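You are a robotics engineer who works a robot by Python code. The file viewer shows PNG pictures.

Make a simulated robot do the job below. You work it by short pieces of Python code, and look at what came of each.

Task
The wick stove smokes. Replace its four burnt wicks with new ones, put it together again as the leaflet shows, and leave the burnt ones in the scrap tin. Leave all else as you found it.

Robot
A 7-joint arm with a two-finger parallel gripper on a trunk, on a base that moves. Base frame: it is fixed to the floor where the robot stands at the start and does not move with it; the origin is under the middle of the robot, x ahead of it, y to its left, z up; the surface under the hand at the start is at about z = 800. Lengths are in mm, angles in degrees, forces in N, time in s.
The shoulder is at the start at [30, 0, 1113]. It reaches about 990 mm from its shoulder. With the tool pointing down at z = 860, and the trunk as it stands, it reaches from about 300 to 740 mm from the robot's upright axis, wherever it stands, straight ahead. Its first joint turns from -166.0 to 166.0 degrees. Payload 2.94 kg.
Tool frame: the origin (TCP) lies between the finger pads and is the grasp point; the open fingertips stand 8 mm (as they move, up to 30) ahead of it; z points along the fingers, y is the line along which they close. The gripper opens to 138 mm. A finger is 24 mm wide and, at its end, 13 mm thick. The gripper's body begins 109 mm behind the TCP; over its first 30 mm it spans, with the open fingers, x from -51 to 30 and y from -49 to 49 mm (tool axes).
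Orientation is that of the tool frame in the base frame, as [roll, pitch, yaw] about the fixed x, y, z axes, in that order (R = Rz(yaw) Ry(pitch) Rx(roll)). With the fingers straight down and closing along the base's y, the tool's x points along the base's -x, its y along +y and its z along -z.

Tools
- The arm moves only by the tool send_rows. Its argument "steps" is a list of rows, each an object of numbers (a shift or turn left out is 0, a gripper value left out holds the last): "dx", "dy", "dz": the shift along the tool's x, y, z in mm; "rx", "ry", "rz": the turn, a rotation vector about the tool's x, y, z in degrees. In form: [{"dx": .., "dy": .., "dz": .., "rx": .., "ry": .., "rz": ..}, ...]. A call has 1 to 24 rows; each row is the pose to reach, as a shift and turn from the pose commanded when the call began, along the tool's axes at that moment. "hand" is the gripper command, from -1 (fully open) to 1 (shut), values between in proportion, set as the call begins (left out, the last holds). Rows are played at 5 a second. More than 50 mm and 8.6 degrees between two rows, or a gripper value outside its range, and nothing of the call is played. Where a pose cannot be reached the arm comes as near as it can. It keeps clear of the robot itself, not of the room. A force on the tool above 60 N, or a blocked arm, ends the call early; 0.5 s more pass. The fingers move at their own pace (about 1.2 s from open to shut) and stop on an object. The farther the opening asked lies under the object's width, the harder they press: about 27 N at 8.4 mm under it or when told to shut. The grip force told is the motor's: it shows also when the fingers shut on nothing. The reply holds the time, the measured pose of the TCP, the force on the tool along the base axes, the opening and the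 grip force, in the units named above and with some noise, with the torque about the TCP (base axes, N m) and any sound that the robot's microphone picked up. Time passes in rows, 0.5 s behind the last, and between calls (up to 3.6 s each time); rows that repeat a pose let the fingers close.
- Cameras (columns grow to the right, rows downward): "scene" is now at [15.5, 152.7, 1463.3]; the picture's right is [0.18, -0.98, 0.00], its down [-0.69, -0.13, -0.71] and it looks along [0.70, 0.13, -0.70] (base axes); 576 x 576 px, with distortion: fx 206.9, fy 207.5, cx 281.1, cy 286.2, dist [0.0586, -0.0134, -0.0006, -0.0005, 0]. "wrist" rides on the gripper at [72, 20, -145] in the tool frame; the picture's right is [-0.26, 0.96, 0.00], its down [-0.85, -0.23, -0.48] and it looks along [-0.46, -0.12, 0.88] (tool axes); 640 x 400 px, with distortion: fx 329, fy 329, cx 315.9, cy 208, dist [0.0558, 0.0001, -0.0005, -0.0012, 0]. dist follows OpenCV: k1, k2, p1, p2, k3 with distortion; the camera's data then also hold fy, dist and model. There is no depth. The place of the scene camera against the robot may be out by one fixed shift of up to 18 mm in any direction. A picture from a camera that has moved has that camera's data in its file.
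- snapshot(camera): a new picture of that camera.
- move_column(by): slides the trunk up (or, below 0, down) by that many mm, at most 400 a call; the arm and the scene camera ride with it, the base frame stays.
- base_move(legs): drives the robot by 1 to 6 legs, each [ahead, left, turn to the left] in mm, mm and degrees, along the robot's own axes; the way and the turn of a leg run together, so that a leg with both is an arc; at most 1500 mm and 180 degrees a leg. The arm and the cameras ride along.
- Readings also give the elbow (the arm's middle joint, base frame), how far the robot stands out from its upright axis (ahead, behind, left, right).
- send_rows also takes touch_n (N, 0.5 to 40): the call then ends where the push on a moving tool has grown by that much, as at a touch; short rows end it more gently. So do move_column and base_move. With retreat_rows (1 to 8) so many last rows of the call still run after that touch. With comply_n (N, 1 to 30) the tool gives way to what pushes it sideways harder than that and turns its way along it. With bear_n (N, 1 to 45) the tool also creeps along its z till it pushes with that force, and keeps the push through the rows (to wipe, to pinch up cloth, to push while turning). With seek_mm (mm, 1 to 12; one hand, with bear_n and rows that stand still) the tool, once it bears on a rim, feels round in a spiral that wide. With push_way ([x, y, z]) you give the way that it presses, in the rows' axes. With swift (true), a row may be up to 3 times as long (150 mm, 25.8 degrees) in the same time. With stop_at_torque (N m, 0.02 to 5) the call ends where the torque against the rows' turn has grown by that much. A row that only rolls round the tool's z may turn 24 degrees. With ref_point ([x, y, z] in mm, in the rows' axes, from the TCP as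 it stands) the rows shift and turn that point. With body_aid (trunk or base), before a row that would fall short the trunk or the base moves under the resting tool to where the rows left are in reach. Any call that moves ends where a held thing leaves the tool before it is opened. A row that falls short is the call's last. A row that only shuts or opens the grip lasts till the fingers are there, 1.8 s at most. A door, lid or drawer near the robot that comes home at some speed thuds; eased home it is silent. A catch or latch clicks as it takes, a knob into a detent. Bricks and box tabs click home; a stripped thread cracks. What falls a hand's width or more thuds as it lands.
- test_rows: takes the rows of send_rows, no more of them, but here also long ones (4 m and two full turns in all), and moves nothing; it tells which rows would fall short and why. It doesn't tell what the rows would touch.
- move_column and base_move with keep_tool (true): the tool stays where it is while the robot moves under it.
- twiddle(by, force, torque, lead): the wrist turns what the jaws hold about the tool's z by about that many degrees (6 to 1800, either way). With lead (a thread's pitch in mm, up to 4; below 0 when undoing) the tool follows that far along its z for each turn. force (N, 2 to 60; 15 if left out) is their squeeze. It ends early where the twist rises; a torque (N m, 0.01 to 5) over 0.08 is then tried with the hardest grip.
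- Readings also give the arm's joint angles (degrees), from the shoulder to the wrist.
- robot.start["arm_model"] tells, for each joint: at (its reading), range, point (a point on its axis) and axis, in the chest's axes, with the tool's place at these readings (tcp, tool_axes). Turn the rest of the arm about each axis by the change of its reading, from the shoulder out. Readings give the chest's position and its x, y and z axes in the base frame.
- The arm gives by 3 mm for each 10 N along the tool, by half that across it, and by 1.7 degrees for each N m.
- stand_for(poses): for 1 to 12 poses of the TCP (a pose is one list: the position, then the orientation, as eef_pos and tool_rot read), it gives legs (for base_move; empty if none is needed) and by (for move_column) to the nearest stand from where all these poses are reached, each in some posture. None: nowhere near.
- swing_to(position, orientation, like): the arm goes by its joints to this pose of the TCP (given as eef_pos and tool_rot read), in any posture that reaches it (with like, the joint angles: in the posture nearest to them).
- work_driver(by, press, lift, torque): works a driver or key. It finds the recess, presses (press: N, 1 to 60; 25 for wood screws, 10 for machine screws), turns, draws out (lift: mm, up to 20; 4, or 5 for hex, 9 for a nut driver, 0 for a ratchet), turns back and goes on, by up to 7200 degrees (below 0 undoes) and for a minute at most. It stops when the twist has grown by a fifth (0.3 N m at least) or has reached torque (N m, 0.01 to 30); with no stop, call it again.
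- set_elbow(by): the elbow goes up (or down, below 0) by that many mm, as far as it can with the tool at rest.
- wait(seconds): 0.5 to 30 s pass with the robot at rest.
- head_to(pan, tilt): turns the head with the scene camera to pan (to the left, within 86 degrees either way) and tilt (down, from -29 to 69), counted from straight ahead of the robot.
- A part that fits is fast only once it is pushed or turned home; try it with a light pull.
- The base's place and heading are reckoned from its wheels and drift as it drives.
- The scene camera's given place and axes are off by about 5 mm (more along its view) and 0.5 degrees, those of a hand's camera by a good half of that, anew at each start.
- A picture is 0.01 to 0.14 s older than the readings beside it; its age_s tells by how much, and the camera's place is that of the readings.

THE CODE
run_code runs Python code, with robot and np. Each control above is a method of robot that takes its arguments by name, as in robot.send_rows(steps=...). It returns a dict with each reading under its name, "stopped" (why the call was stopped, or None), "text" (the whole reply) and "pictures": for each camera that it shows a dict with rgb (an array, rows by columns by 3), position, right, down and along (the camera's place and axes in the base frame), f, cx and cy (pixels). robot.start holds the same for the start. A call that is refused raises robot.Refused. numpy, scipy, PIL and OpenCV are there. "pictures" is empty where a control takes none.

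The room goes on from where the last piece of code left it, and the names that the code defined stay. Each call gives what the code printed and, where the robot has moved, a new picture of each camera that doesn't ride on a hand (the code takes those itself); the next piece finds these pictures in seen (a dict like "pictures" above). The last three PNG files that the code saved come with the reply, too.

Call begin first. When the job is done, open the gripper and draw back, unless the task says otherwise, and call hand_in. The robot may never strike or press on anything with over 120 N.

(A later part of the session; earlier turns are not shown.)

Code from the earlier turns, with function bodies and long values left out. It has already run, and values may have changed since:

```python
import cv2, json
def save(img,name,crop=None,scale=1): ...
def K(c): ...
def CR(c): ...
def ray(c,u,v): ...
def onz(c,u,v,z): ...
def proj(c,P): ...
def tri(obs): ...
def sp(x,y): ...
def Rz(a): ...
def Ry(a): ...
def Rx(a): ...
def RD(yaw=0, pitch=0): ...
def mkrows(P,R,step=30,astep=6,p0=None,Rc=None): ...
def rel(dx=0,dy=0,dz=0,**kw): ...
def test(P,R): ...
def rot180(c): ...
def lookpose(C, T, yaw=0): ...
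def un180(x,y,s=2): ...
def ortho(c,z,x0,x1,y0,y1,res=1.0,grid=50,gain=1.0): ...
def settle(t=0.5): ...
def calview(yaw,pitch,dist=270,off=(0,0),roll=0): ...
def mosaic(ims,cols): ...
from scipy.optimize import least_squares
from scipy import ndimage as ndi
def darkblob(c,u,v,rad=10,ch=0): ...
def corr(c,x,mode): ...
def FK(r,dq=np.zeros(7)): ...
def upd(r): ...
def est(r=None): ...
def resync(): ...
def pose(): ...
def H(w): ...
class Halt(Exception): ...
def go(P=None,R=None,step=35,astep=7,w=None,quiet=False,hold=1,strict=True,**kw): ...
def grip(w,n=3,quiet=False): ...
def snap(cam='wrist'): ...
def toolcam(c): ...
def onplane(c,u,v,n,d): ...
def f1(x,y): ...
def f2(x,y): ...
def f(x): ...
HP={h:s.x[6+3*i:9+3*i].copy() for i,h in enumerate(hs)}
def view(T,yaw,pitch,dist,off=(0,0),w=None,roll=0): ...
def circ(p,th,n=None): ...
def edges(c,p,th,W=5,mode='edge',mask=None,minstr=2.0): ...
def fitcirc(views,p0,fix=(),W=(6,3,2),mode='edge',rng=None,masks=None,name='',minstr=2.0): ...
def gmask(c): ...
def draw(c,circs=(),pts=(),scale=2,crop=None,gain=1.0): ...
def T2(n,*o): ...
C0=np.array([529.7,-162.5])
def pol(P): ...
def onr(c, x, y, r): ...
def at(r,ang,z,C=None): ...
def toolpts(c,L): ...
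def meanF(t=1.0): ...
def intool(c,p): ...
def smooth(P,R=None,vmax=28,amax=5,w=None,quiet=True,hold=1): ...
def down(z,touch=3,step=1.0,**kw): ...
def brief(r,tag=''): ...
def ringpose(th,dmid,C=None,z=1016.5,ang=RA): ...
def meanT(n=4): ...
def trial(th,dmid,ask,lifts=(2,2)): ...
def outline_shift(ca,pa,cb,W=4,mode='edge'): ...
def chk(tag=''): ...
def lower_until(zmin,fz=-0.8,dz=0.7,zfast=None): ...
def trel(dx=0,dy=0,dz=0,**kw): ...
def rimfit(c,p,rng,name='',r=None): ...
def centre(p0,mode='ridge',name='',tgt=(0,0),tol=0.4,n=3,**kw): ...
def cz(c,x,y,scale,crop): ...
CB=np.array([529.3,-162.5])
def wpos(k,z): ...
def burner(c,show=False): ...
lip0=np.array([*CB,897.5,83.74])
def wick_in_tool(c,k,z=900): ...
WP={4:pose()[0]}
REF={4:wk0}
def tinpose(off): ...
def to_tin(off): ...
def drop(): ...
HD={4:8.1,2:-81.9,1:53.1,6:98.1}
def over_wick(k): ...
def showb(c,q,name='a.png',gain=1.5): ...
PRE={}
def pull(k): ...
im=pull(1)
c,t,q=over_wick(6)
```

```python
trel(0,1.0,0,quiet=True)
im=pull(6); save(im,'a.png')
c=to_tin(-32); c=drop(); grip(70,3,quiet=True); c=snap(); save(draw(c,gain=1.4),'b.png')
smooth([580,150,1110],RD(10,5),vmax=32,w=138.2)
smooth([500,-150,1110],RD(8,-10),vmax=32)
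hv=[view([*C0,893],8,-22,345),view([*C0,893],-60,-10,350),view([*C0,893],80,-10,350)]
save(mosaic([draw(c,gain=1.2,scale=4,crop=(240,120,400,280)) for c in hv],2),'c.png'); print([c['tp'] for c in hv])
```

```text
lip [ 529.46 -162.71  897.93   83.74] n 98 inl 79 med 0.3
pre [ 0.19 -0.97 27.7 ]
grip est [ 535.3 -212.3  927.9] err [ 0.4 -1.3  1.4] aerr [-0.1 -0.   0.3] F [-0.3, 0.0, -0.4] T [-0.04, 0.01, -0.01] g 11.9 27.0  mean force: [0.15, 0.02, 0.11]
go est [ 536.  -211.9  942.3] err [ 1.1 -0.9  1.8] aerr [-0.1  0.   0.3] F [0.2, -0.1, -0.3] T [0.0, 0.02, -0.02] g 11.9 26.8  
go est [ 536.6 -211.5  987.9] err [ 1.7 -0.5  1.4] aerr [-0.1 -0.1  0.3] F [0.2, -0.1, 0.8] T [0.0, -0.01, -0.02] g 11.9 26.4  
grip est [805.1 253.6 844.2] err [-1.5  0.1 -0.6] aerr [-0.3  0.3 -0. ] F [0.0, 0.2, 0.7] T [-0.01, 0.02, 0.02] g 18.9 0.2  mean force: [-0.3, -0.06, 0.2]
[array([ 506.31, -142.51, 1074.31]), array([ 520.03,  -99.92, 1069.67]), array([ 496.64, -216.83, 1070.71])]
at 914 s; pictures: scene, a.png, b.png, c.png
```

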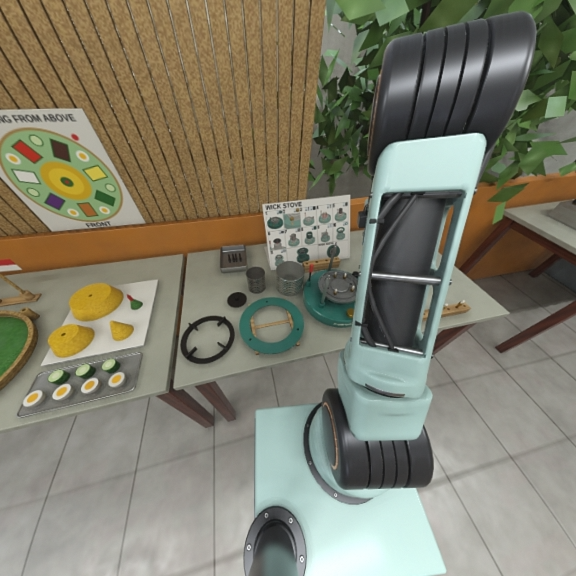

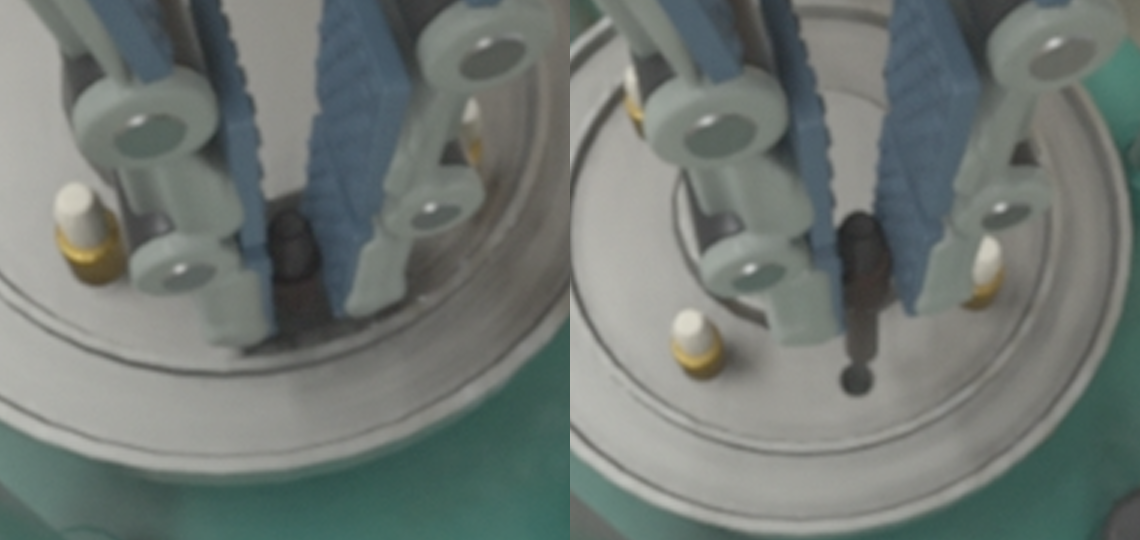

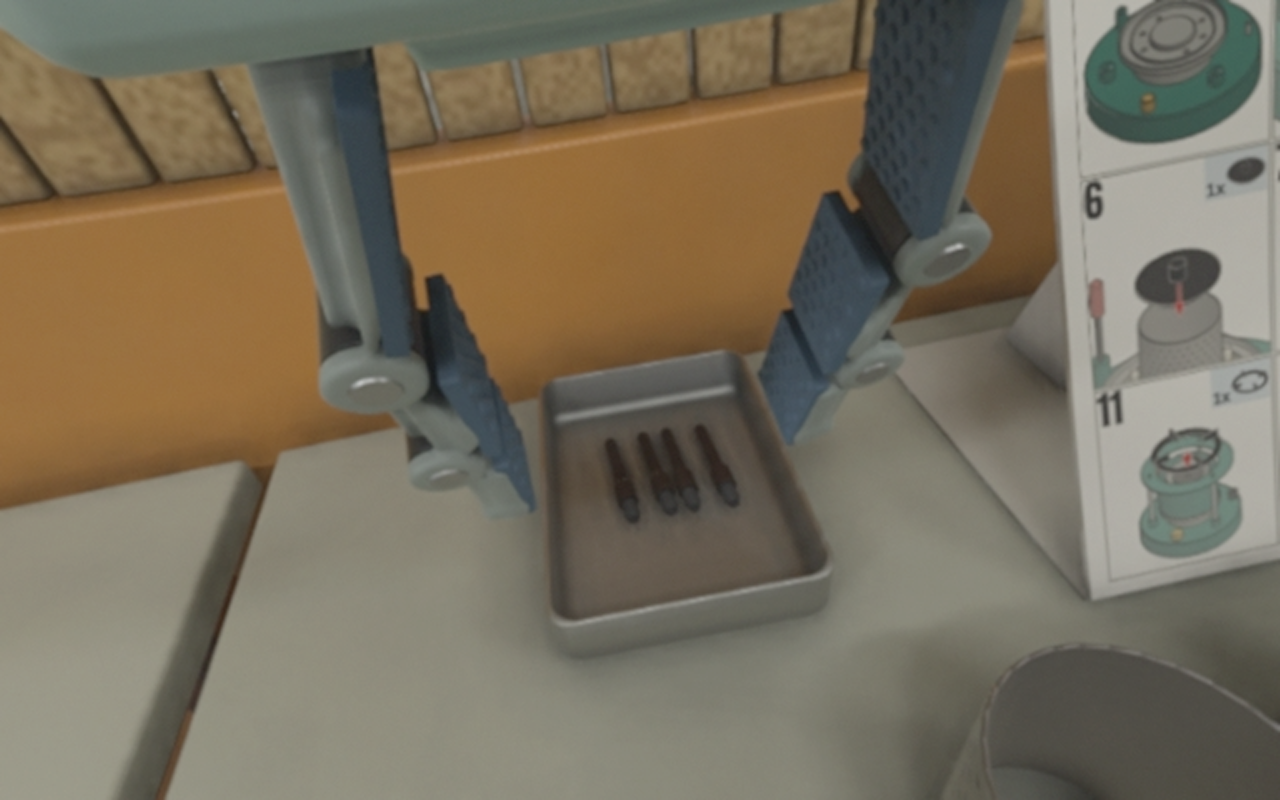

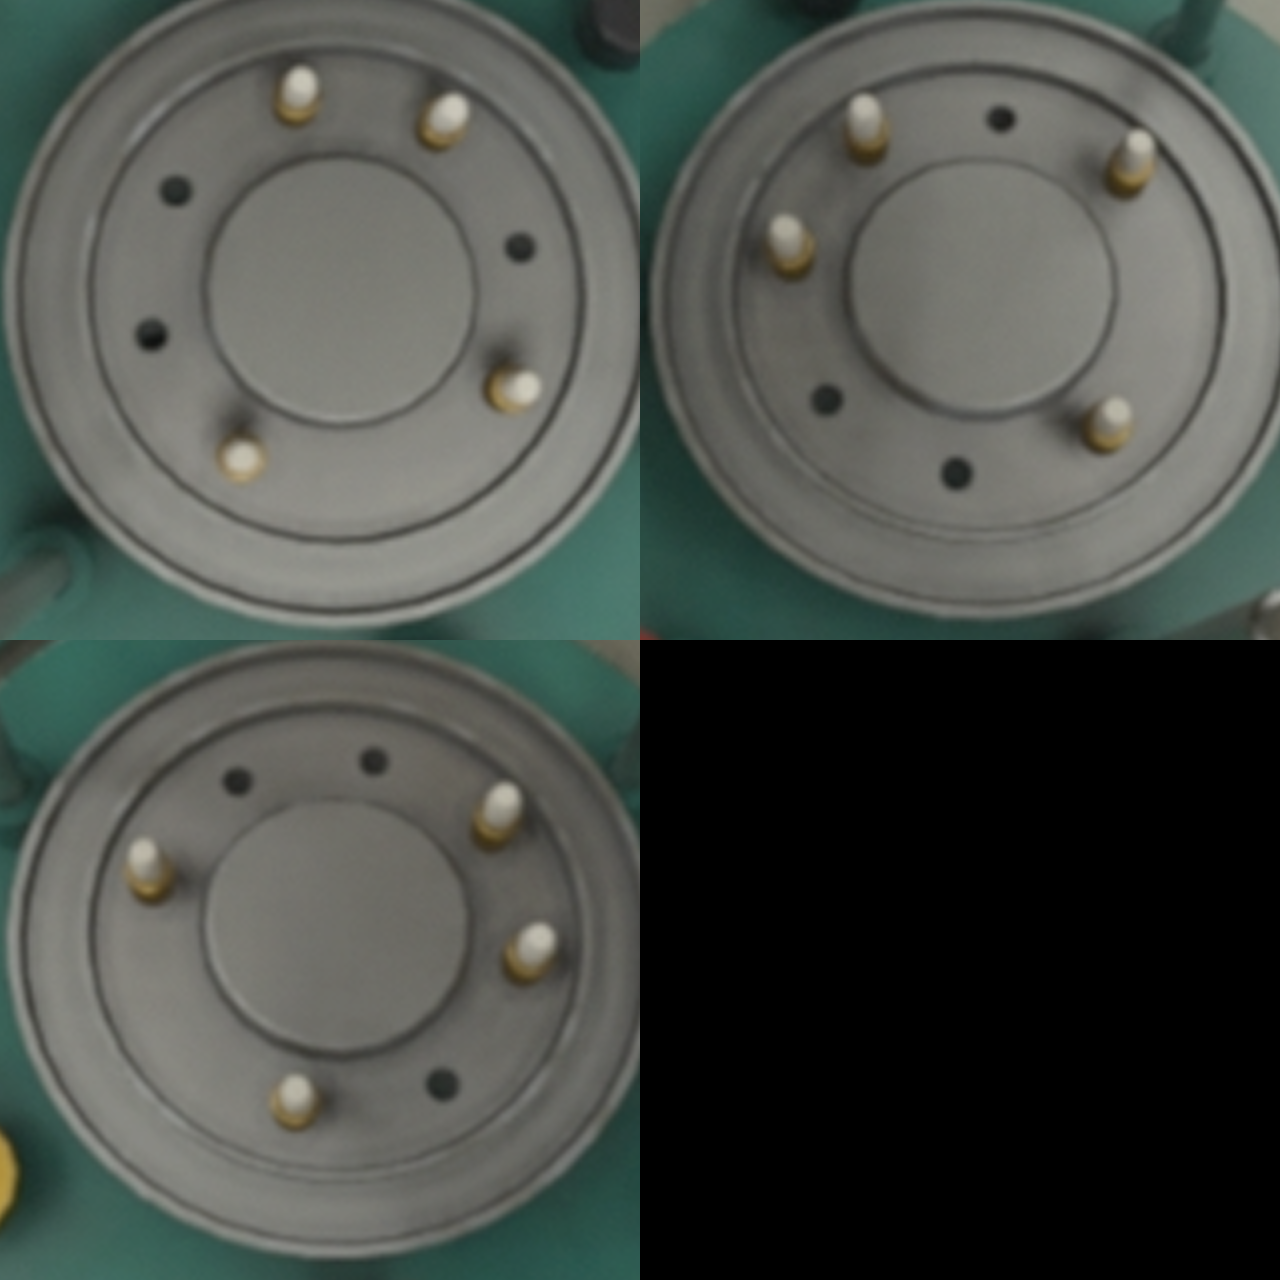

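```python
HO={}
for k in (1,2,6):
    o=[]
    for c in hv:
        b=darkblob(c,*proj(c,wpos(k,893))[0],rad=8); o.append((c,b[0],b[1]))
    P,res=tri(o); HO[k]=P; print(k,P,np.round(res,1).ravel(),2*np.sqrt(b[2]/np.pi)*350/329)
lp=fitcirc(hv,lip0,name='lip',W=(4,2),mode='ridge')
def f(x): return np.ravel([at(x[2],x[3]+45*k,0,x[:2])[:2]-HO[k][:2] for k in HO])
s=least_squares(f,[*CB,50,8.1]); print(s.x,s.fun)
smooth([450,-330,1110],RD(8,0),vmax=32)
RK0=HP[2]; RKd=(HP[8]-HP[2])/6
def rk(i,z): p=RK0+RKd*(i-2); return np.array([p[0],p[1],z])
print(np.degrees(np.arctan2(RKd[1],RKd[0])))
go([400,-480,1000],RD(8,0),quiet=True)
rv=[view(rk(3.5,850),8,15,250),view(rk(4,850),8,-15,240)]
for c,n in zip(rv,'ab'): save(draw(c,[],[rk(i,z) for i in (1,4,5,7) for z in (829.3,)],gain=1.2,scale=3,crop=(140,80,540,320)),n+'.png'); print(c['tp'])
```

```text
1 [ 558.89 -123.43  893.15] [ 0.4 -0.   0.2  0.4  0.2 -0.2] 7.318195582547399
2 [ 521.92 -113.89  893.42] [ 0.4  0.1  0.1  0.4  0.2 -0.2] 7.577190569252084
6 [ 535.73 -212.66  893.42] [ 0.4 -0.1  0.   0.3  0.  -0.2] 8.49697083110589
lip [ 528.95 -163.25  897.95   83.62] n 360 inl 360 med 0.25
[ 528.83 -163.26   49.88    7.96] [-0.01 -0.02  0.    0.02  0.01 -0.  ]
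-82.08295248295394
[ 357.87 -494.57  913.19]
[ 400.13 -508.    926.99]
at 924 s; pictures: scene, a.png, b.png
```

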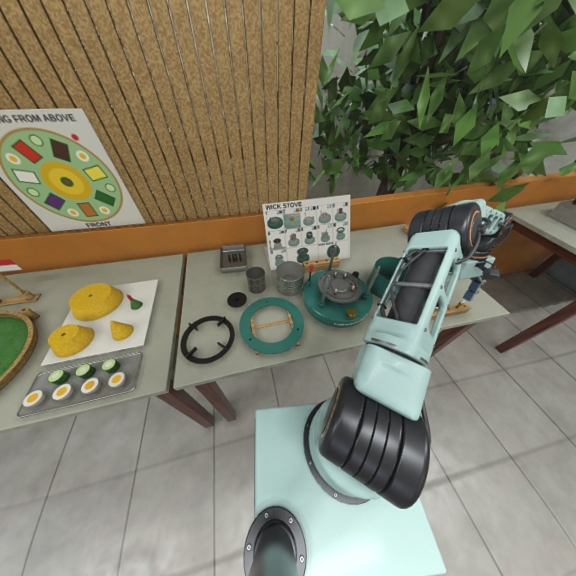

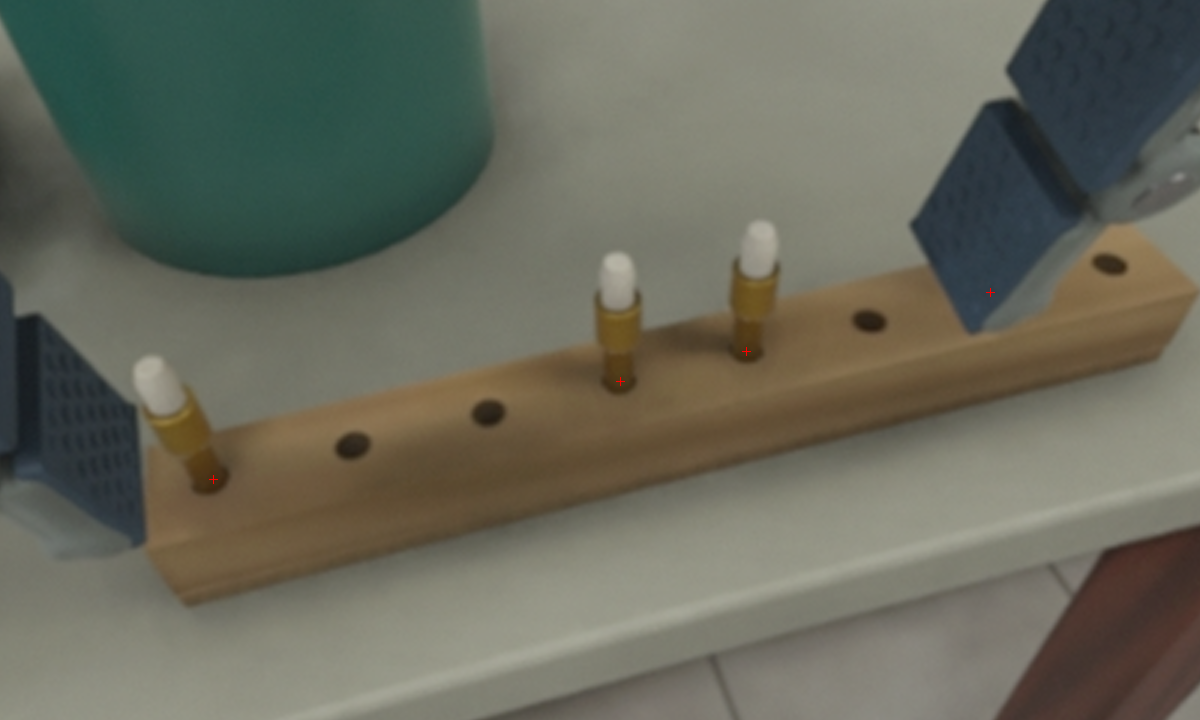

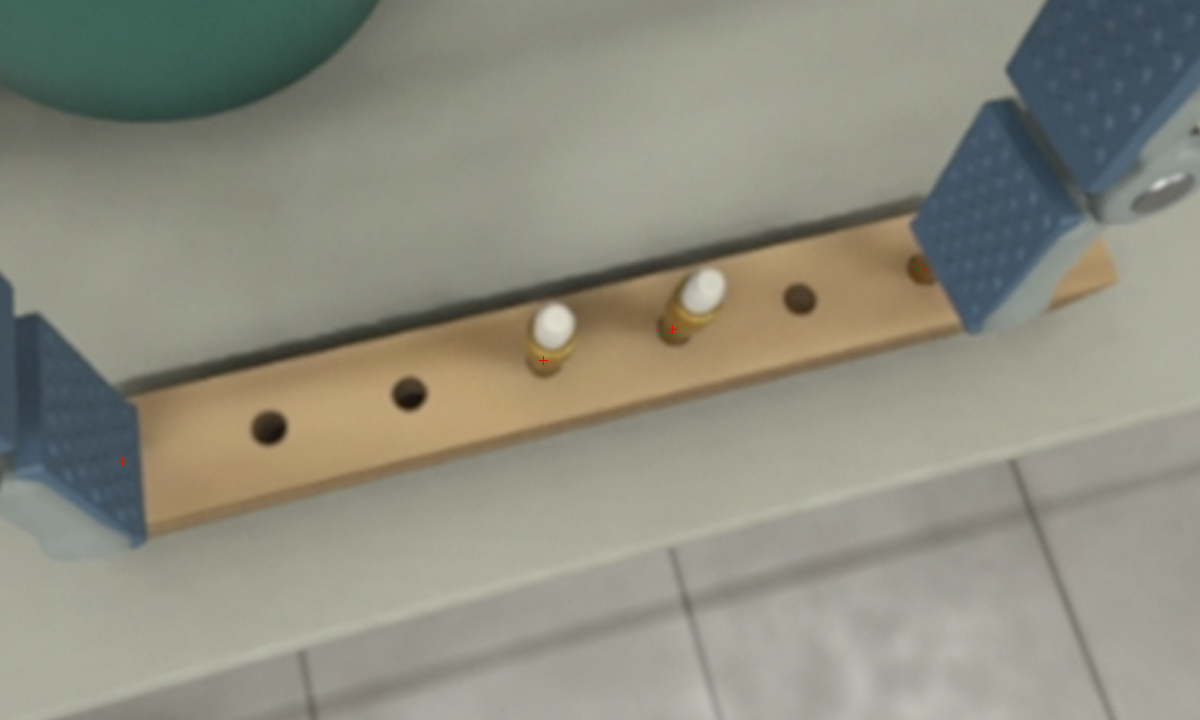

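```python
a=rv[0]; cr=(140,80,540,320)
def zpix(c,x,y,P,off,scale,crop):
    u,v=639-(crop[0]+(x+.5)/scale-.5),399-(crop[1]+(y+.5)/scale-.5)
    n=np.array(P[:2])-c['position'][:2]; n=np.r_[n/np.linalg.norm(n),0]
    return onplane(c,u,v,n,n@P-off)
P=rk(4,829.3)
print('hole near',zpix(a,619,393,P,4.4,3,cr),'collar bottom',zpix(a,619,352,P,6,3,cr),'collar top',zpix(a,619,311,P,6,3,cr),'tip far',zpix(a,617,252,P,-3.5,3,cr))
for i in (1,4,5,7):
    print(i,rk(i,880),np.hypot(*rk(i,0)[:2]),end=' '); test(rk(i,880),RD(-82,0)); test(rk(i,940),RD(-82,0)); test(rk(i,940),RD(8,0))
```

```text
hole near [ 416.09 -512.37  829.52] collar bottom [ 414.48 -512.31  847.68] collar top [ 414.45 -512.47  862.49] tip far [ 423.89 -513.64  872.95]
1 [ 405.54 -406.32  880.  ] 574.069650832057 every row is in reach
every row is in reach
every row is in reach
4 [ 420.41 -513.23  880.  ] 663.4356963629701 every row is in reach
every row is in reach
every row is in reach
5 [ 425.36 -548.87  880.  ] 694.3982556682587 every row is in reach
every row is in reach
every row is in reach
7 [ 435.27 -620.14  880.  ] 757.6546098366888 would fall short: row 2 (row 2: the arm is stretched; short by 65.0 mm and 46.0 degrees; no clear posture reaches the last pose from here; it does with the base 0.0 mm ahead and -100.0 to the left; it does with the tool turned by [-18.0, -24.0, 0.0] degrees about the base axes; with body_aid the robot looks for a place from which the rows are in reach)
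would fall short: row 1, 2 (row 1: the arm is stretched; short by 3.0 mm and 2.0 degrees; no clear posture reaches the last pose from here; it does with the base 0.0 mm ahead and -100.0 to the left; it does with the tool turned by [-18.0, -24.0, 0.0] degrees about the base axes; with body_aid the robot looks for a place from which the rows are in reach)
would fall short: row 1 (row 1: the arm is stretched; short by 41.0 mm and 5.0 degrees; no clear posture reaches the last pose from here; it does with the base 0.0 mm ahead and -100.0 to the left; it does with the tool turned by [-30.0, -4.0, 0.0] degrees about the base axes; with body_aid the robot looks for a place from which the rows are in reach)
at 924 s; pictures: scene
```

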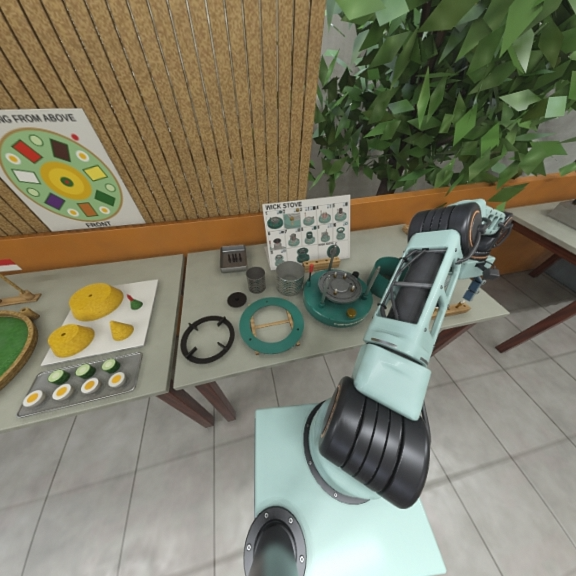

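```python
CB=np.array([529.4,-162.6])
def rack_offset(c,idx):
    d=[]
    for j in idx:
        uv=proj(c,rk(j,829.3))[0]; b=darkblob(c,*uv,rad=12)
        if b is None: continue
        P=rk(j,829.3); dist=(P-c['position'])@c['along']; ex=np.pi*(4.3*329/dist)**2*abs((c['position']-P)[2])/np.linalg.norm(c['position']-P)
        e=onz(c,b[0],b[1],829.3)-P
        if 0.7<b[2]/ex<1.45 and np.linalg.norm(e)<4: d.append(e); 
    print('rack',np.round(d,2).tolist()); return np.mean(d,0) if d else np.zeros(3)
Rr=RD(-82.1,0)
smooth(rk(1,990),Rr,w=20)
smooth(rk(1,918),vmax=14,hold=2,quiet=False)
c=snap(); e=rack_offset(c,(2,3,6)); t=c['tR'].T@(rk(1,856)+e-c['tp']); print(t)
save(draw(c,[],[rk(1,z)+e for z in (829.3,847.7,862.5,874)],gain=1.2,scale=5,crop=(220,110,440,310)),'a.png')
```

```text
smooth est [ 406.8 -407.4  919. ] err [ 1.3 -1.1  1. ] aerr [-0.2  0.2  0.3] F [0.4, -0.2, -1.0] T [0.01, -0.01, 0.0] g 19.8 0.1  mean force: [-0.18, -0.56, 0.24]
rack []
[ 1.78 -0.8  63.13]
at 932 s; pictures: scene, a.png
```

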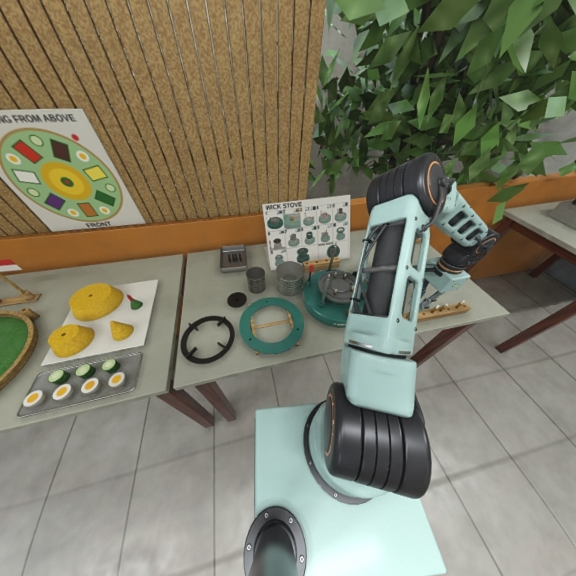

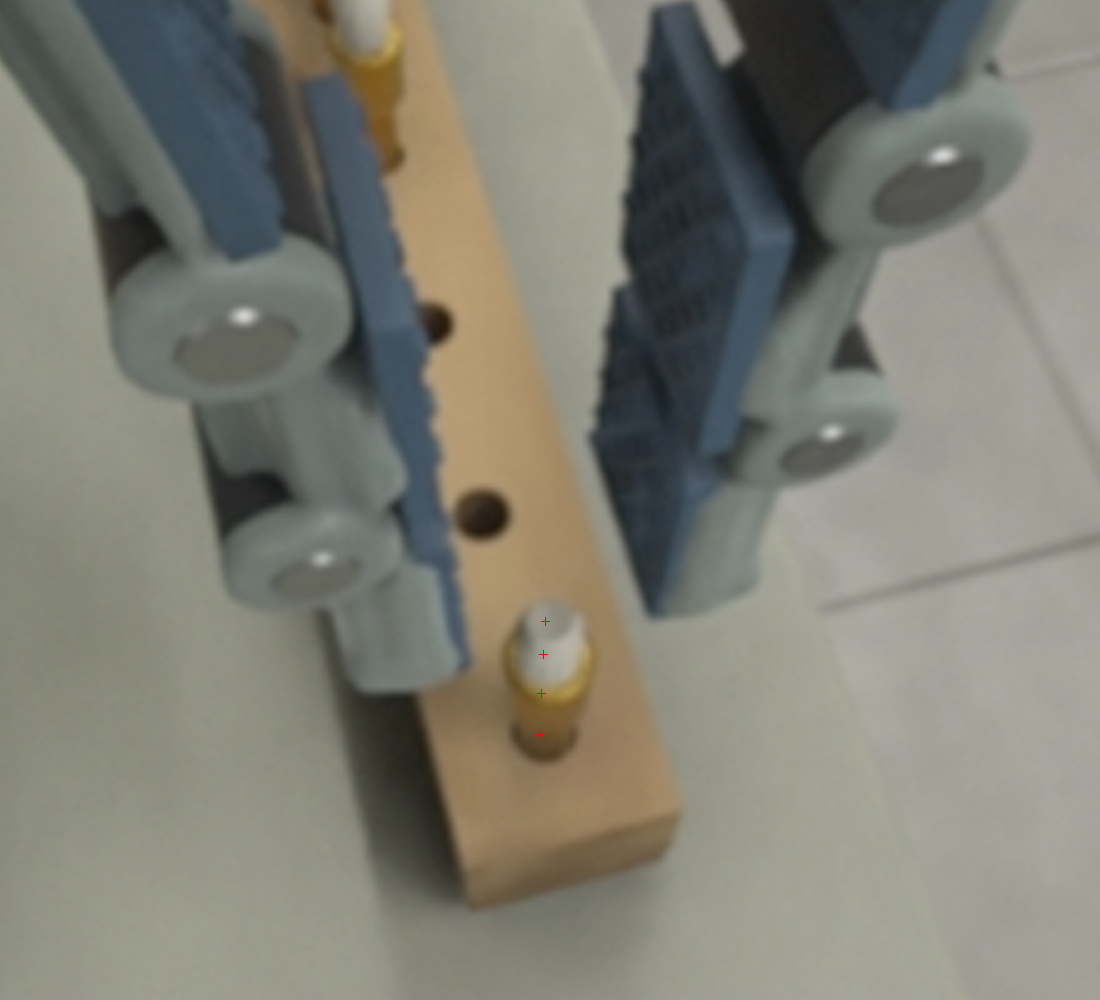

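```python
def whiteblob(c,P,rad=11):
    u,v=proj(c,P)[0]; u0,v0=int(round(u)),int(round(v))
    w=np.asarray(c['rgb'],float)[v0-rad:v0+rad+1,u0-rad:u0+rad+1]
    b=cv2.GaussianBlur(w[...,2],(0,0),0.6); hi=np.percentile(b[rad-4:rad+5,rad-4:rad+5],80); lo=np.percentile(b,35); th=lo+0.4*(hi-lo)
    lab,n=ndi.label(b>th); l=lab[rad,rad] or np.bincount(lab[rad-4:rad+5,rad-4:rad+5].ravel())[1:].argmax()+1
    yy,xx=np.nonzero(lab==l); return np.array([xx.mean()+u0-rad,yy.mean()+v0-rad,len(xx)])
b=whiteblob(c,rk(1,869)); P=onz(c,b[0],b[1],869); print(b,c['tR'].T@(P-c['tp']))
trel(1.8,-1.6,0,quiet=True)
r=down(883,touch=2.5,step=3); brief(r)
c=snap(); b=whiteblob(c,rk(1,869)); P=onz(c,b[0],b[1],869); print(b,c['tR'].T@(P-c['tp']))
save(draw(c,[],toolpts(c,[[0,0,z] for z in (10,21.5,36.3,54.7)]),gain=1.2,scale=6,crop=(250,140,400,290)),'a.png')
```

```text
[308.49 161.13 155.  ] [ 2.74 -1.88 50.13]
 est [ 405.  -406.1  885.1] err [ 1.3 -1.3  2.1] aerr [-0.2  0.2  0.3] F [-0.7, 0.0, 0.9] T [-0.04, 0.02, 0.01] g 19.8 0.0  
[309.66 187.69 193.  ] [ 0.14 -1.23 16.21]
at 935 s; pictures: scene, a.png
```

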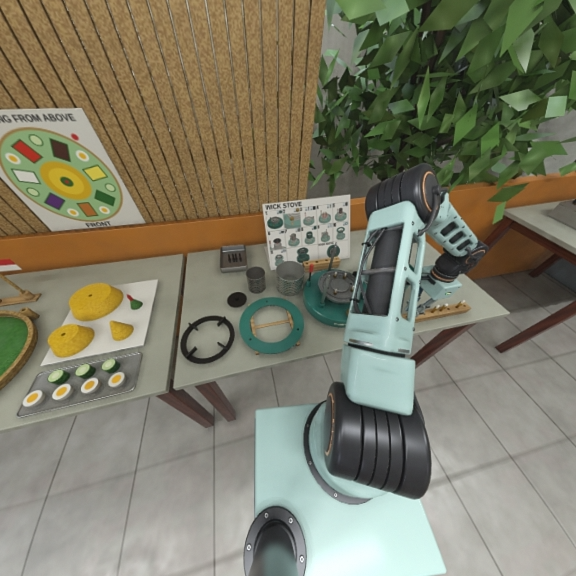

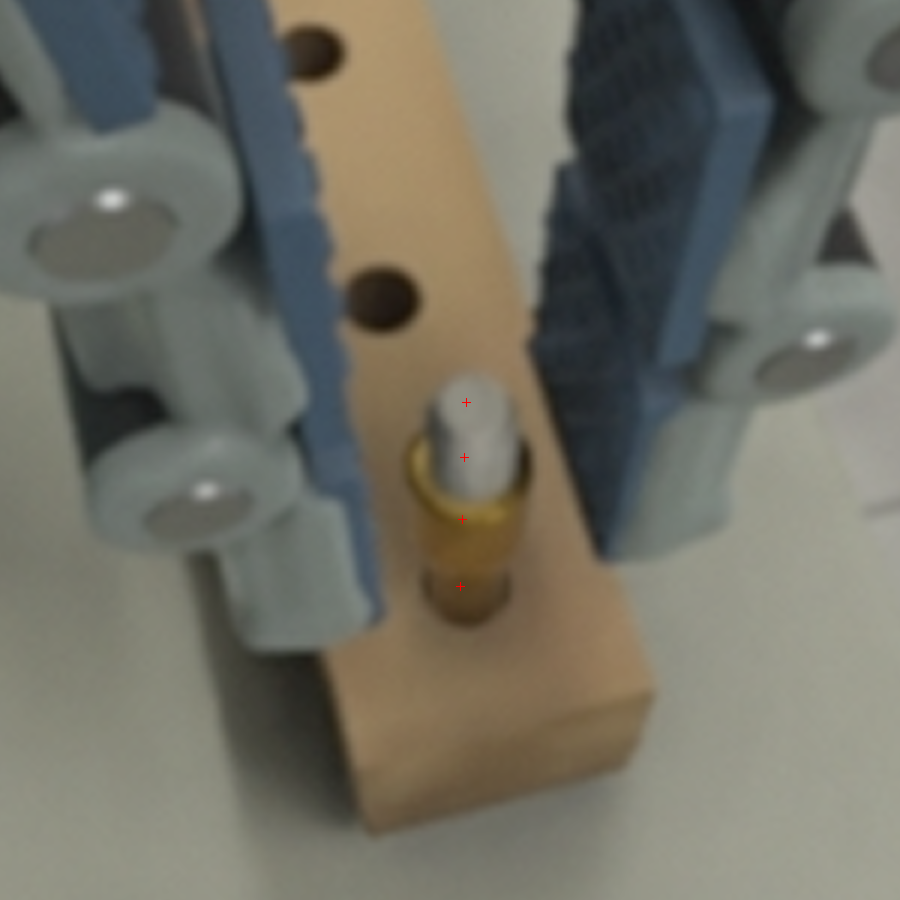

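```python
trel(0,-0.5,1.3,quiet=True,hold=2); print(est()[0]); zg=est()[0][2]
r=grip(0,5); print(meanT(2))
r=rel(dz=28,step=2,touch_n=5)
r=rel(dz=60,step=12,hold=2)
c=snap(); NW={}; NW[1]=c
save(draw(c,[],toolpts(c,[[0,0,z] for z in (10,21.5,36.3,76)]),gain=1.0,scale=8,crop=(280,170,380,280)),'a.png')
```

```text
[ 404.28 -405.77  885.05]
grip est [ 404.2 -405.8  885.1] err [ 1.  -1.   3.4] aerr [-0.2  0.1  0.3] F [-0.5, -0.4, 0.4] T [0.01, -0.01, -0.03] g 12.1 26.9  mean force: [0.13, -0.09, -0.02]
(array([ 0.35,  0.25, -0.85]), array([0.  , 0.01, 0.01]))
go est [ 403.4 -406.3  912.4] err [ 0.2 -1.5  2.7] aerr [-0.3  0.2  0.3] F [0.1, 0.3, -0.5] T [0.01, 0.0, 0.05] g 12.1 26.8  
go est [ 404.1 -404.9  971.7] err [ 0.9 -0.1  2. ] aerr [-0.2  0.2  0.3] F [1.0, -0.7, 0.0] T [0.02, 0.0, 0.03] g 12.1 26.6  mean force: [-0.08, 0.13, 0.33]
at 943 s; pictures: scene, a.png
```

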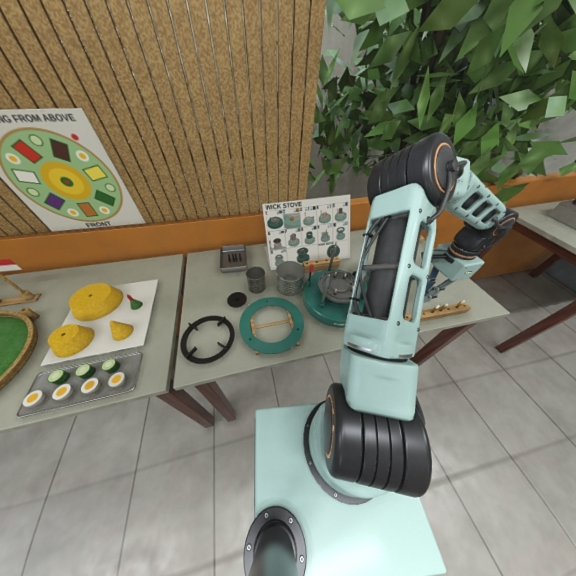

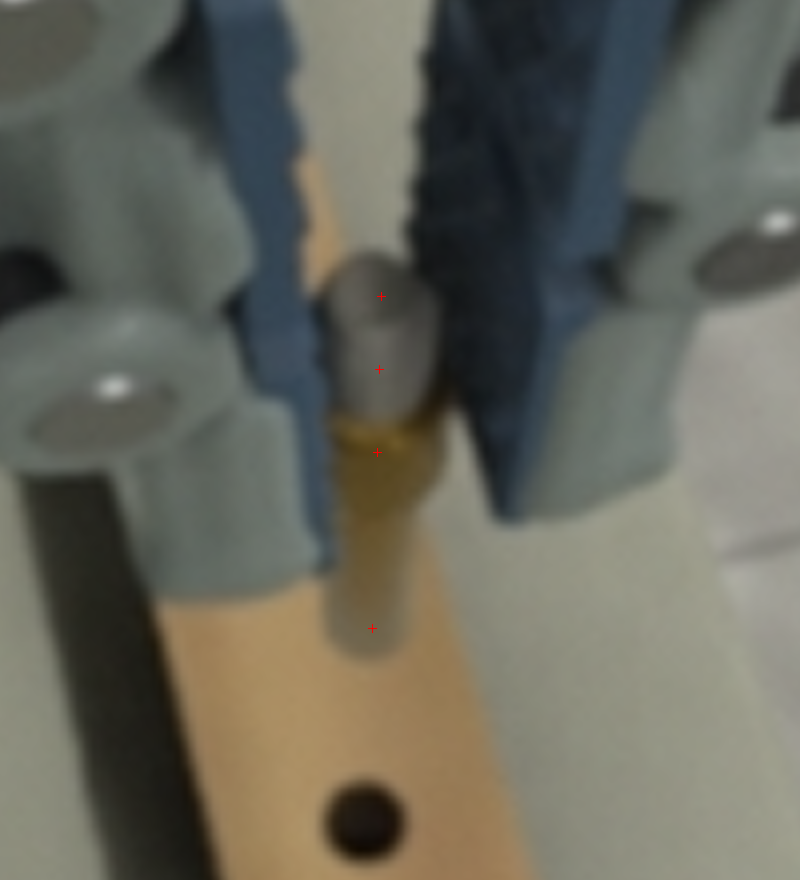

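```python
def crop2uv(x,y,scale,crop): return 639-(crop[0]+(x+.5)/scale-.5),399-(crop[1]+(y+.5)/scale-.5)
def stem_end(c,x,y,L,scale=8,crop=(280,170,380,280),reff=3.4,axis=(0,0,1)):
    tc=toolcam(c); P=onplane(tc,*crop2uv(x,y,scale,crop),axis,L)
    n=tc['position']-P; n=n-np.array(axis)*(n@np.array(axis)); return P-reff*n/np.linalg.norm(n)
E=stem_end(c,367,661,77.3); print(E)
def hole_pos(c,k,verbose=True):
    q=fitcirc([c],lip0,fix=(3,),name='lip',W=(4,2),mode='ridge')
    zp=q[2]-4.4; Pm=at(49.95,7.96+45*k,zp,q[:2]); ds={}
    for j in OPEN:
        if j==4: continue
        P=at(49.95,7.96+45*j,zp,q[:2]); uv=proj(c,P)[0]; b=darkblob(c,*uv,rad=12)
        if b is None: continue
        dist=(P-c['position'])@c['along']; ex=np.pi*(4.3*329/dist)**2*abs((c['position']-P)[2])/np.linalg.norm(c['position']-P)
        ds[j]=(np.round(onz(c,b[0],b[1],zp)-P,2)[:2].tolist(),round(b[2]/ex,2))
    if verbose: print('holes-model',ds)
    return Pm,q,ds
OPEN=[1,2,4,6]
def hover(k,E,h,R=None):
    R=pose()[1] if R is None else R
    return at(49.95,7.96+45*k,893.4+h,CB)-R@E
def to_hole(k,E,R):
    P=pose()[0]; smooth([P[0],P[1],1125],vmax=28)
    T=hover(k,E,28,R); smooth([T[0],T[1],1125],R,vmax=28,amax=6)
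    smooth(T,vmax=16,hold=2)
def look(k,E,name='a.png'):
    c=snap(); Pm,q,ds=hole_pos(c,k); Ew=c['tp']+c['tR']@E; d=Pm-Ew; print('hole - end',d)
    save(draw(c,[[*Pm,4.4],[*Ew,4.0]],[],gain=1.2,scale=8,crop=(270,190,390,300)),name); return c,d,ds
to_hole(2,E,RD(HD[2],0))
c,d,ds=look(2,E)
```

```text
[-0.97  0.04 77.3 ]
lip [ 529.95 -162.84  898.     83.74] n 103 inl 98 med 0.19
holes-model {1: ([-0.23, 0.08], np.float64(1.03)), 2: ([-0.22, 0.2], np.float64(0.96)), 6: ([-3.13, -3.36], np.float64(6.15))}
hole - end [ -0.52  -0.52 -29.22]
at 952 s; pictures: scene, a.png
```

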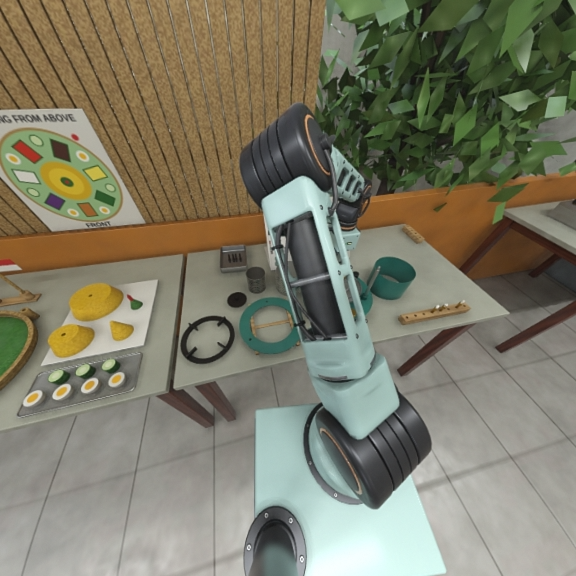

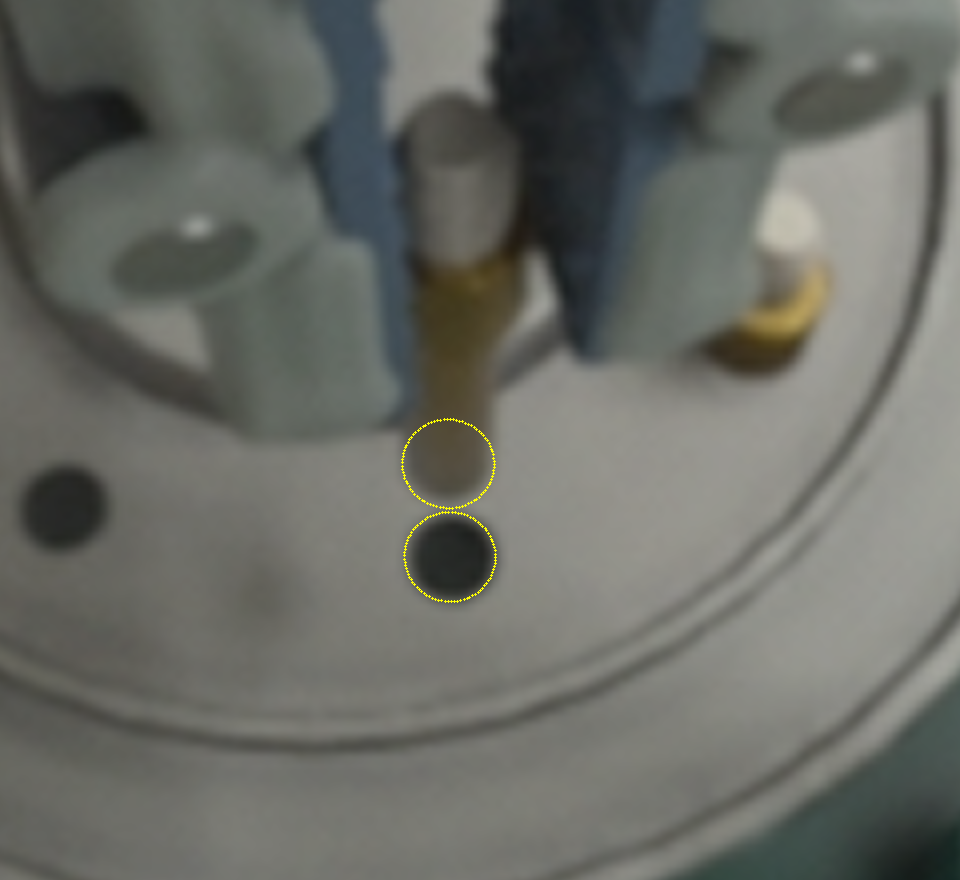

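```python
def bias(ds,skip=()):
    v=[x[0] for j,x in ds.items() if 0.85<x[1]<1.2 and j not in skip and np.hypot(*x[0])<1.2]
    return np.r_[np.mean(v,0),0] if v else np.zeros(3)
def approach(k,E,d,ds):
    b0=bias(ds); d=d+b0
    go(pose()[0]+[d[0],d[1],d[2]+4],step=4,quiet=True,hold=2)
    for i in range(4):
        c,d,ds=look(k,E); b=bias(ds,skip=(k,)); d=d+(b if b.any() else b0); print('   corrected',d)
        if np.hypot(d[0],d[1])<0.3: break
        go(pose()[0]+[0.8*d[0],0.8*d[1],0],quiet=True,hold=2)
    return d
d=approach(2,E,d,ds)
z0=pose()[0][2]+d[2]; print('plate at cmd z',z0)
r=down(z0-6,touch=2,step=0.5); brief(r); print(meanT(2), 'depth',z0-pose()[0][2])
c=snap(); save(draw(c,gain=1.2,scale=8,crop=(270,190,390,300)),'b.png')
```

```text
lip [ 529.29 -162.95  897.71   83.74] n 107 inl 102 med 0.29
holes-model {1: ([-0.27, 0.09], np.float64(1.02)), 2: ([1.55, -1.52], np.float64(1.8)), 6: ([-2.2, 2.6], np.float64(0.82))}
hole - end [ 0.27  0.29 -4.35]
   corrected [-0.    0.38 -4.35]
lip [ 529.65 -162.82  897.64   83.74] n 109 inl 102 med 0.26
holes-model {1: ([-0.29, 0.09], np.float64(1.01)), 2: ([1.12, -1.83], np.float64(1.82)), 6: ([-2.69, 3.23], np.float64(0.83))}
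hole - end [ 0.7   0.55 -4.55]
   corrected [ 0.41  0.64 -4.55]
lip [ 529.69 -162.56  897.53   83.74] n 107 inl 100 med 0.25
holes-model {1: ([-0.28, 0.02], np.float64(1.02)), 2: ([1.55, -1.74], np.float64(1.9)), 6: ([-2.1, 3.05], np.float64(0.84))}
hole - end [ 0.11  0.07 -4.13]
   corrected [-0.17  0.09 -4.13]
plate at cmd z 969.3579956969335
 est [ 522.8 -111.9  964.1] err [ 0.9 -0.2  0.7] aerr [-0.   0.2  0.1] F [-0.6, 1.0, -0.1] T [0.01, -0.01, -0.02] g 12.1 26.7  
(array([ 0.05,  0.4 , -0.5 ]), array([ 0.01, -0.01,  0.  ])) depth 6.0
at 962 s; pictures: scene, a.png, b.png
```

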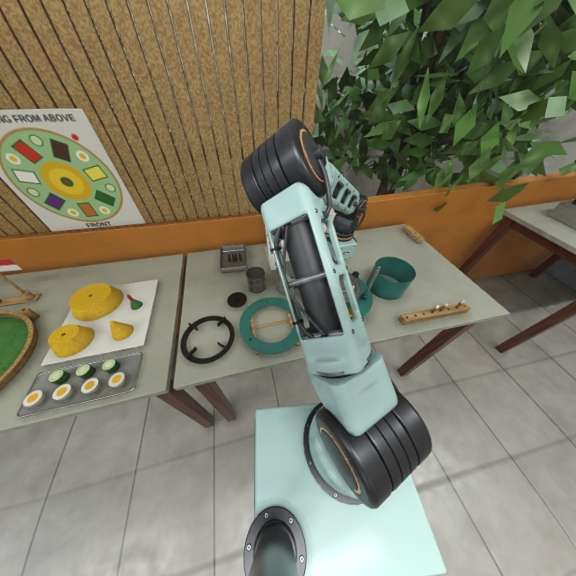

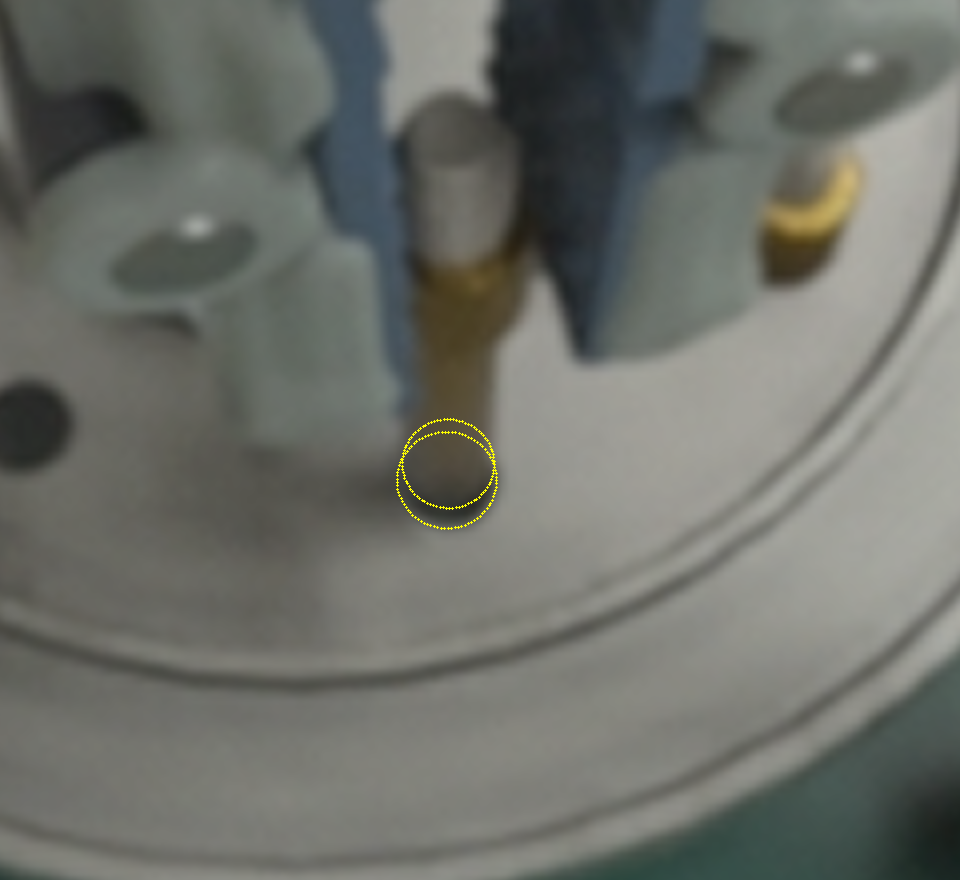

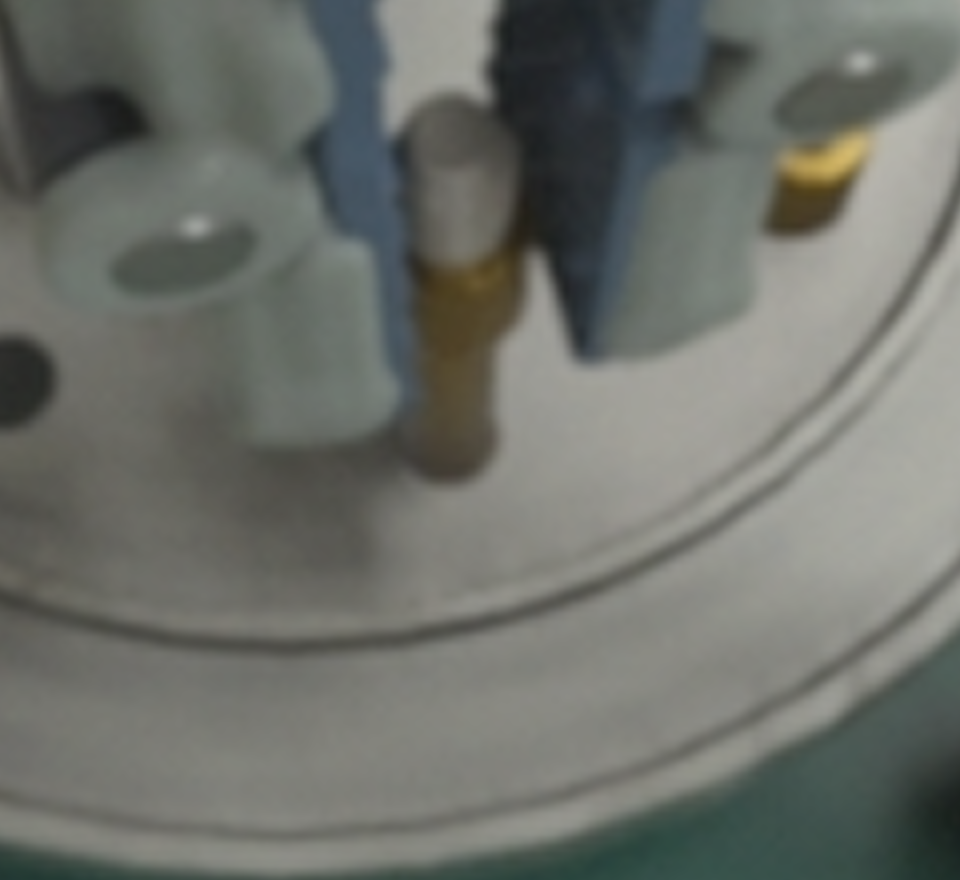

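```python
def feed(z0,depths=(16,26,35)):
    for dep in depths:
        r=down(z0-dep,touch=4,step=1); F,T=meanT(2); print('depth',round(z0-pose()[0][2],1),F,T,r['stopped'] is not None)
        if np.hypot(F[0],F[1])>1.2: go(pose()[0]+np.r_[np.clip(F[:2]*0.12,-.5,.5),0],quiet=True)
    r=down(z0-43,touch=4,step=0.5); F,T=meanT(2); print('seat depth',round(z0-pose()[0][2],1),est()[0],F,T,r['stopped'] is not None, r['text'].split('\n')[-1][:100])
feed(z0)
c=snap(); save(draw(c,gain=1.2,scale=6,crop=(240,150,400,290)),'a.png')
```

```text
depth 16.0 [ 0.35 -0.35  0.2 ] [0.   0.01 0.  ] False
depth 26.0 [-0.1  -0.15 -0.45] [0.   0.01 0.01] False
depth 35.0 [-0.5  -0.1  -0.25] [-0.01 -0.01  0.02] False
go est [ 522.5 -112.4  930.7] err [ 0.6 -0.6  4.4] aerr [0.  0.1 0.1] F [1.1, 0.7, 0.3] T [-0.03, -0.01, 0.0] g 12.1 26.8 STOP:stopped in row 13: the force on the tool changed by as much as was asked; t 
seat depth 38.9 [ 522.49 -112.37  930.77] [-0.25 -0.4   0.5 ] [-0.01 -0.01  0.01] True stopped in row 13: the force on the tool changed by as much as was asked; the commanded pose now lie
at 976 s; pictures: scene, a.png
```

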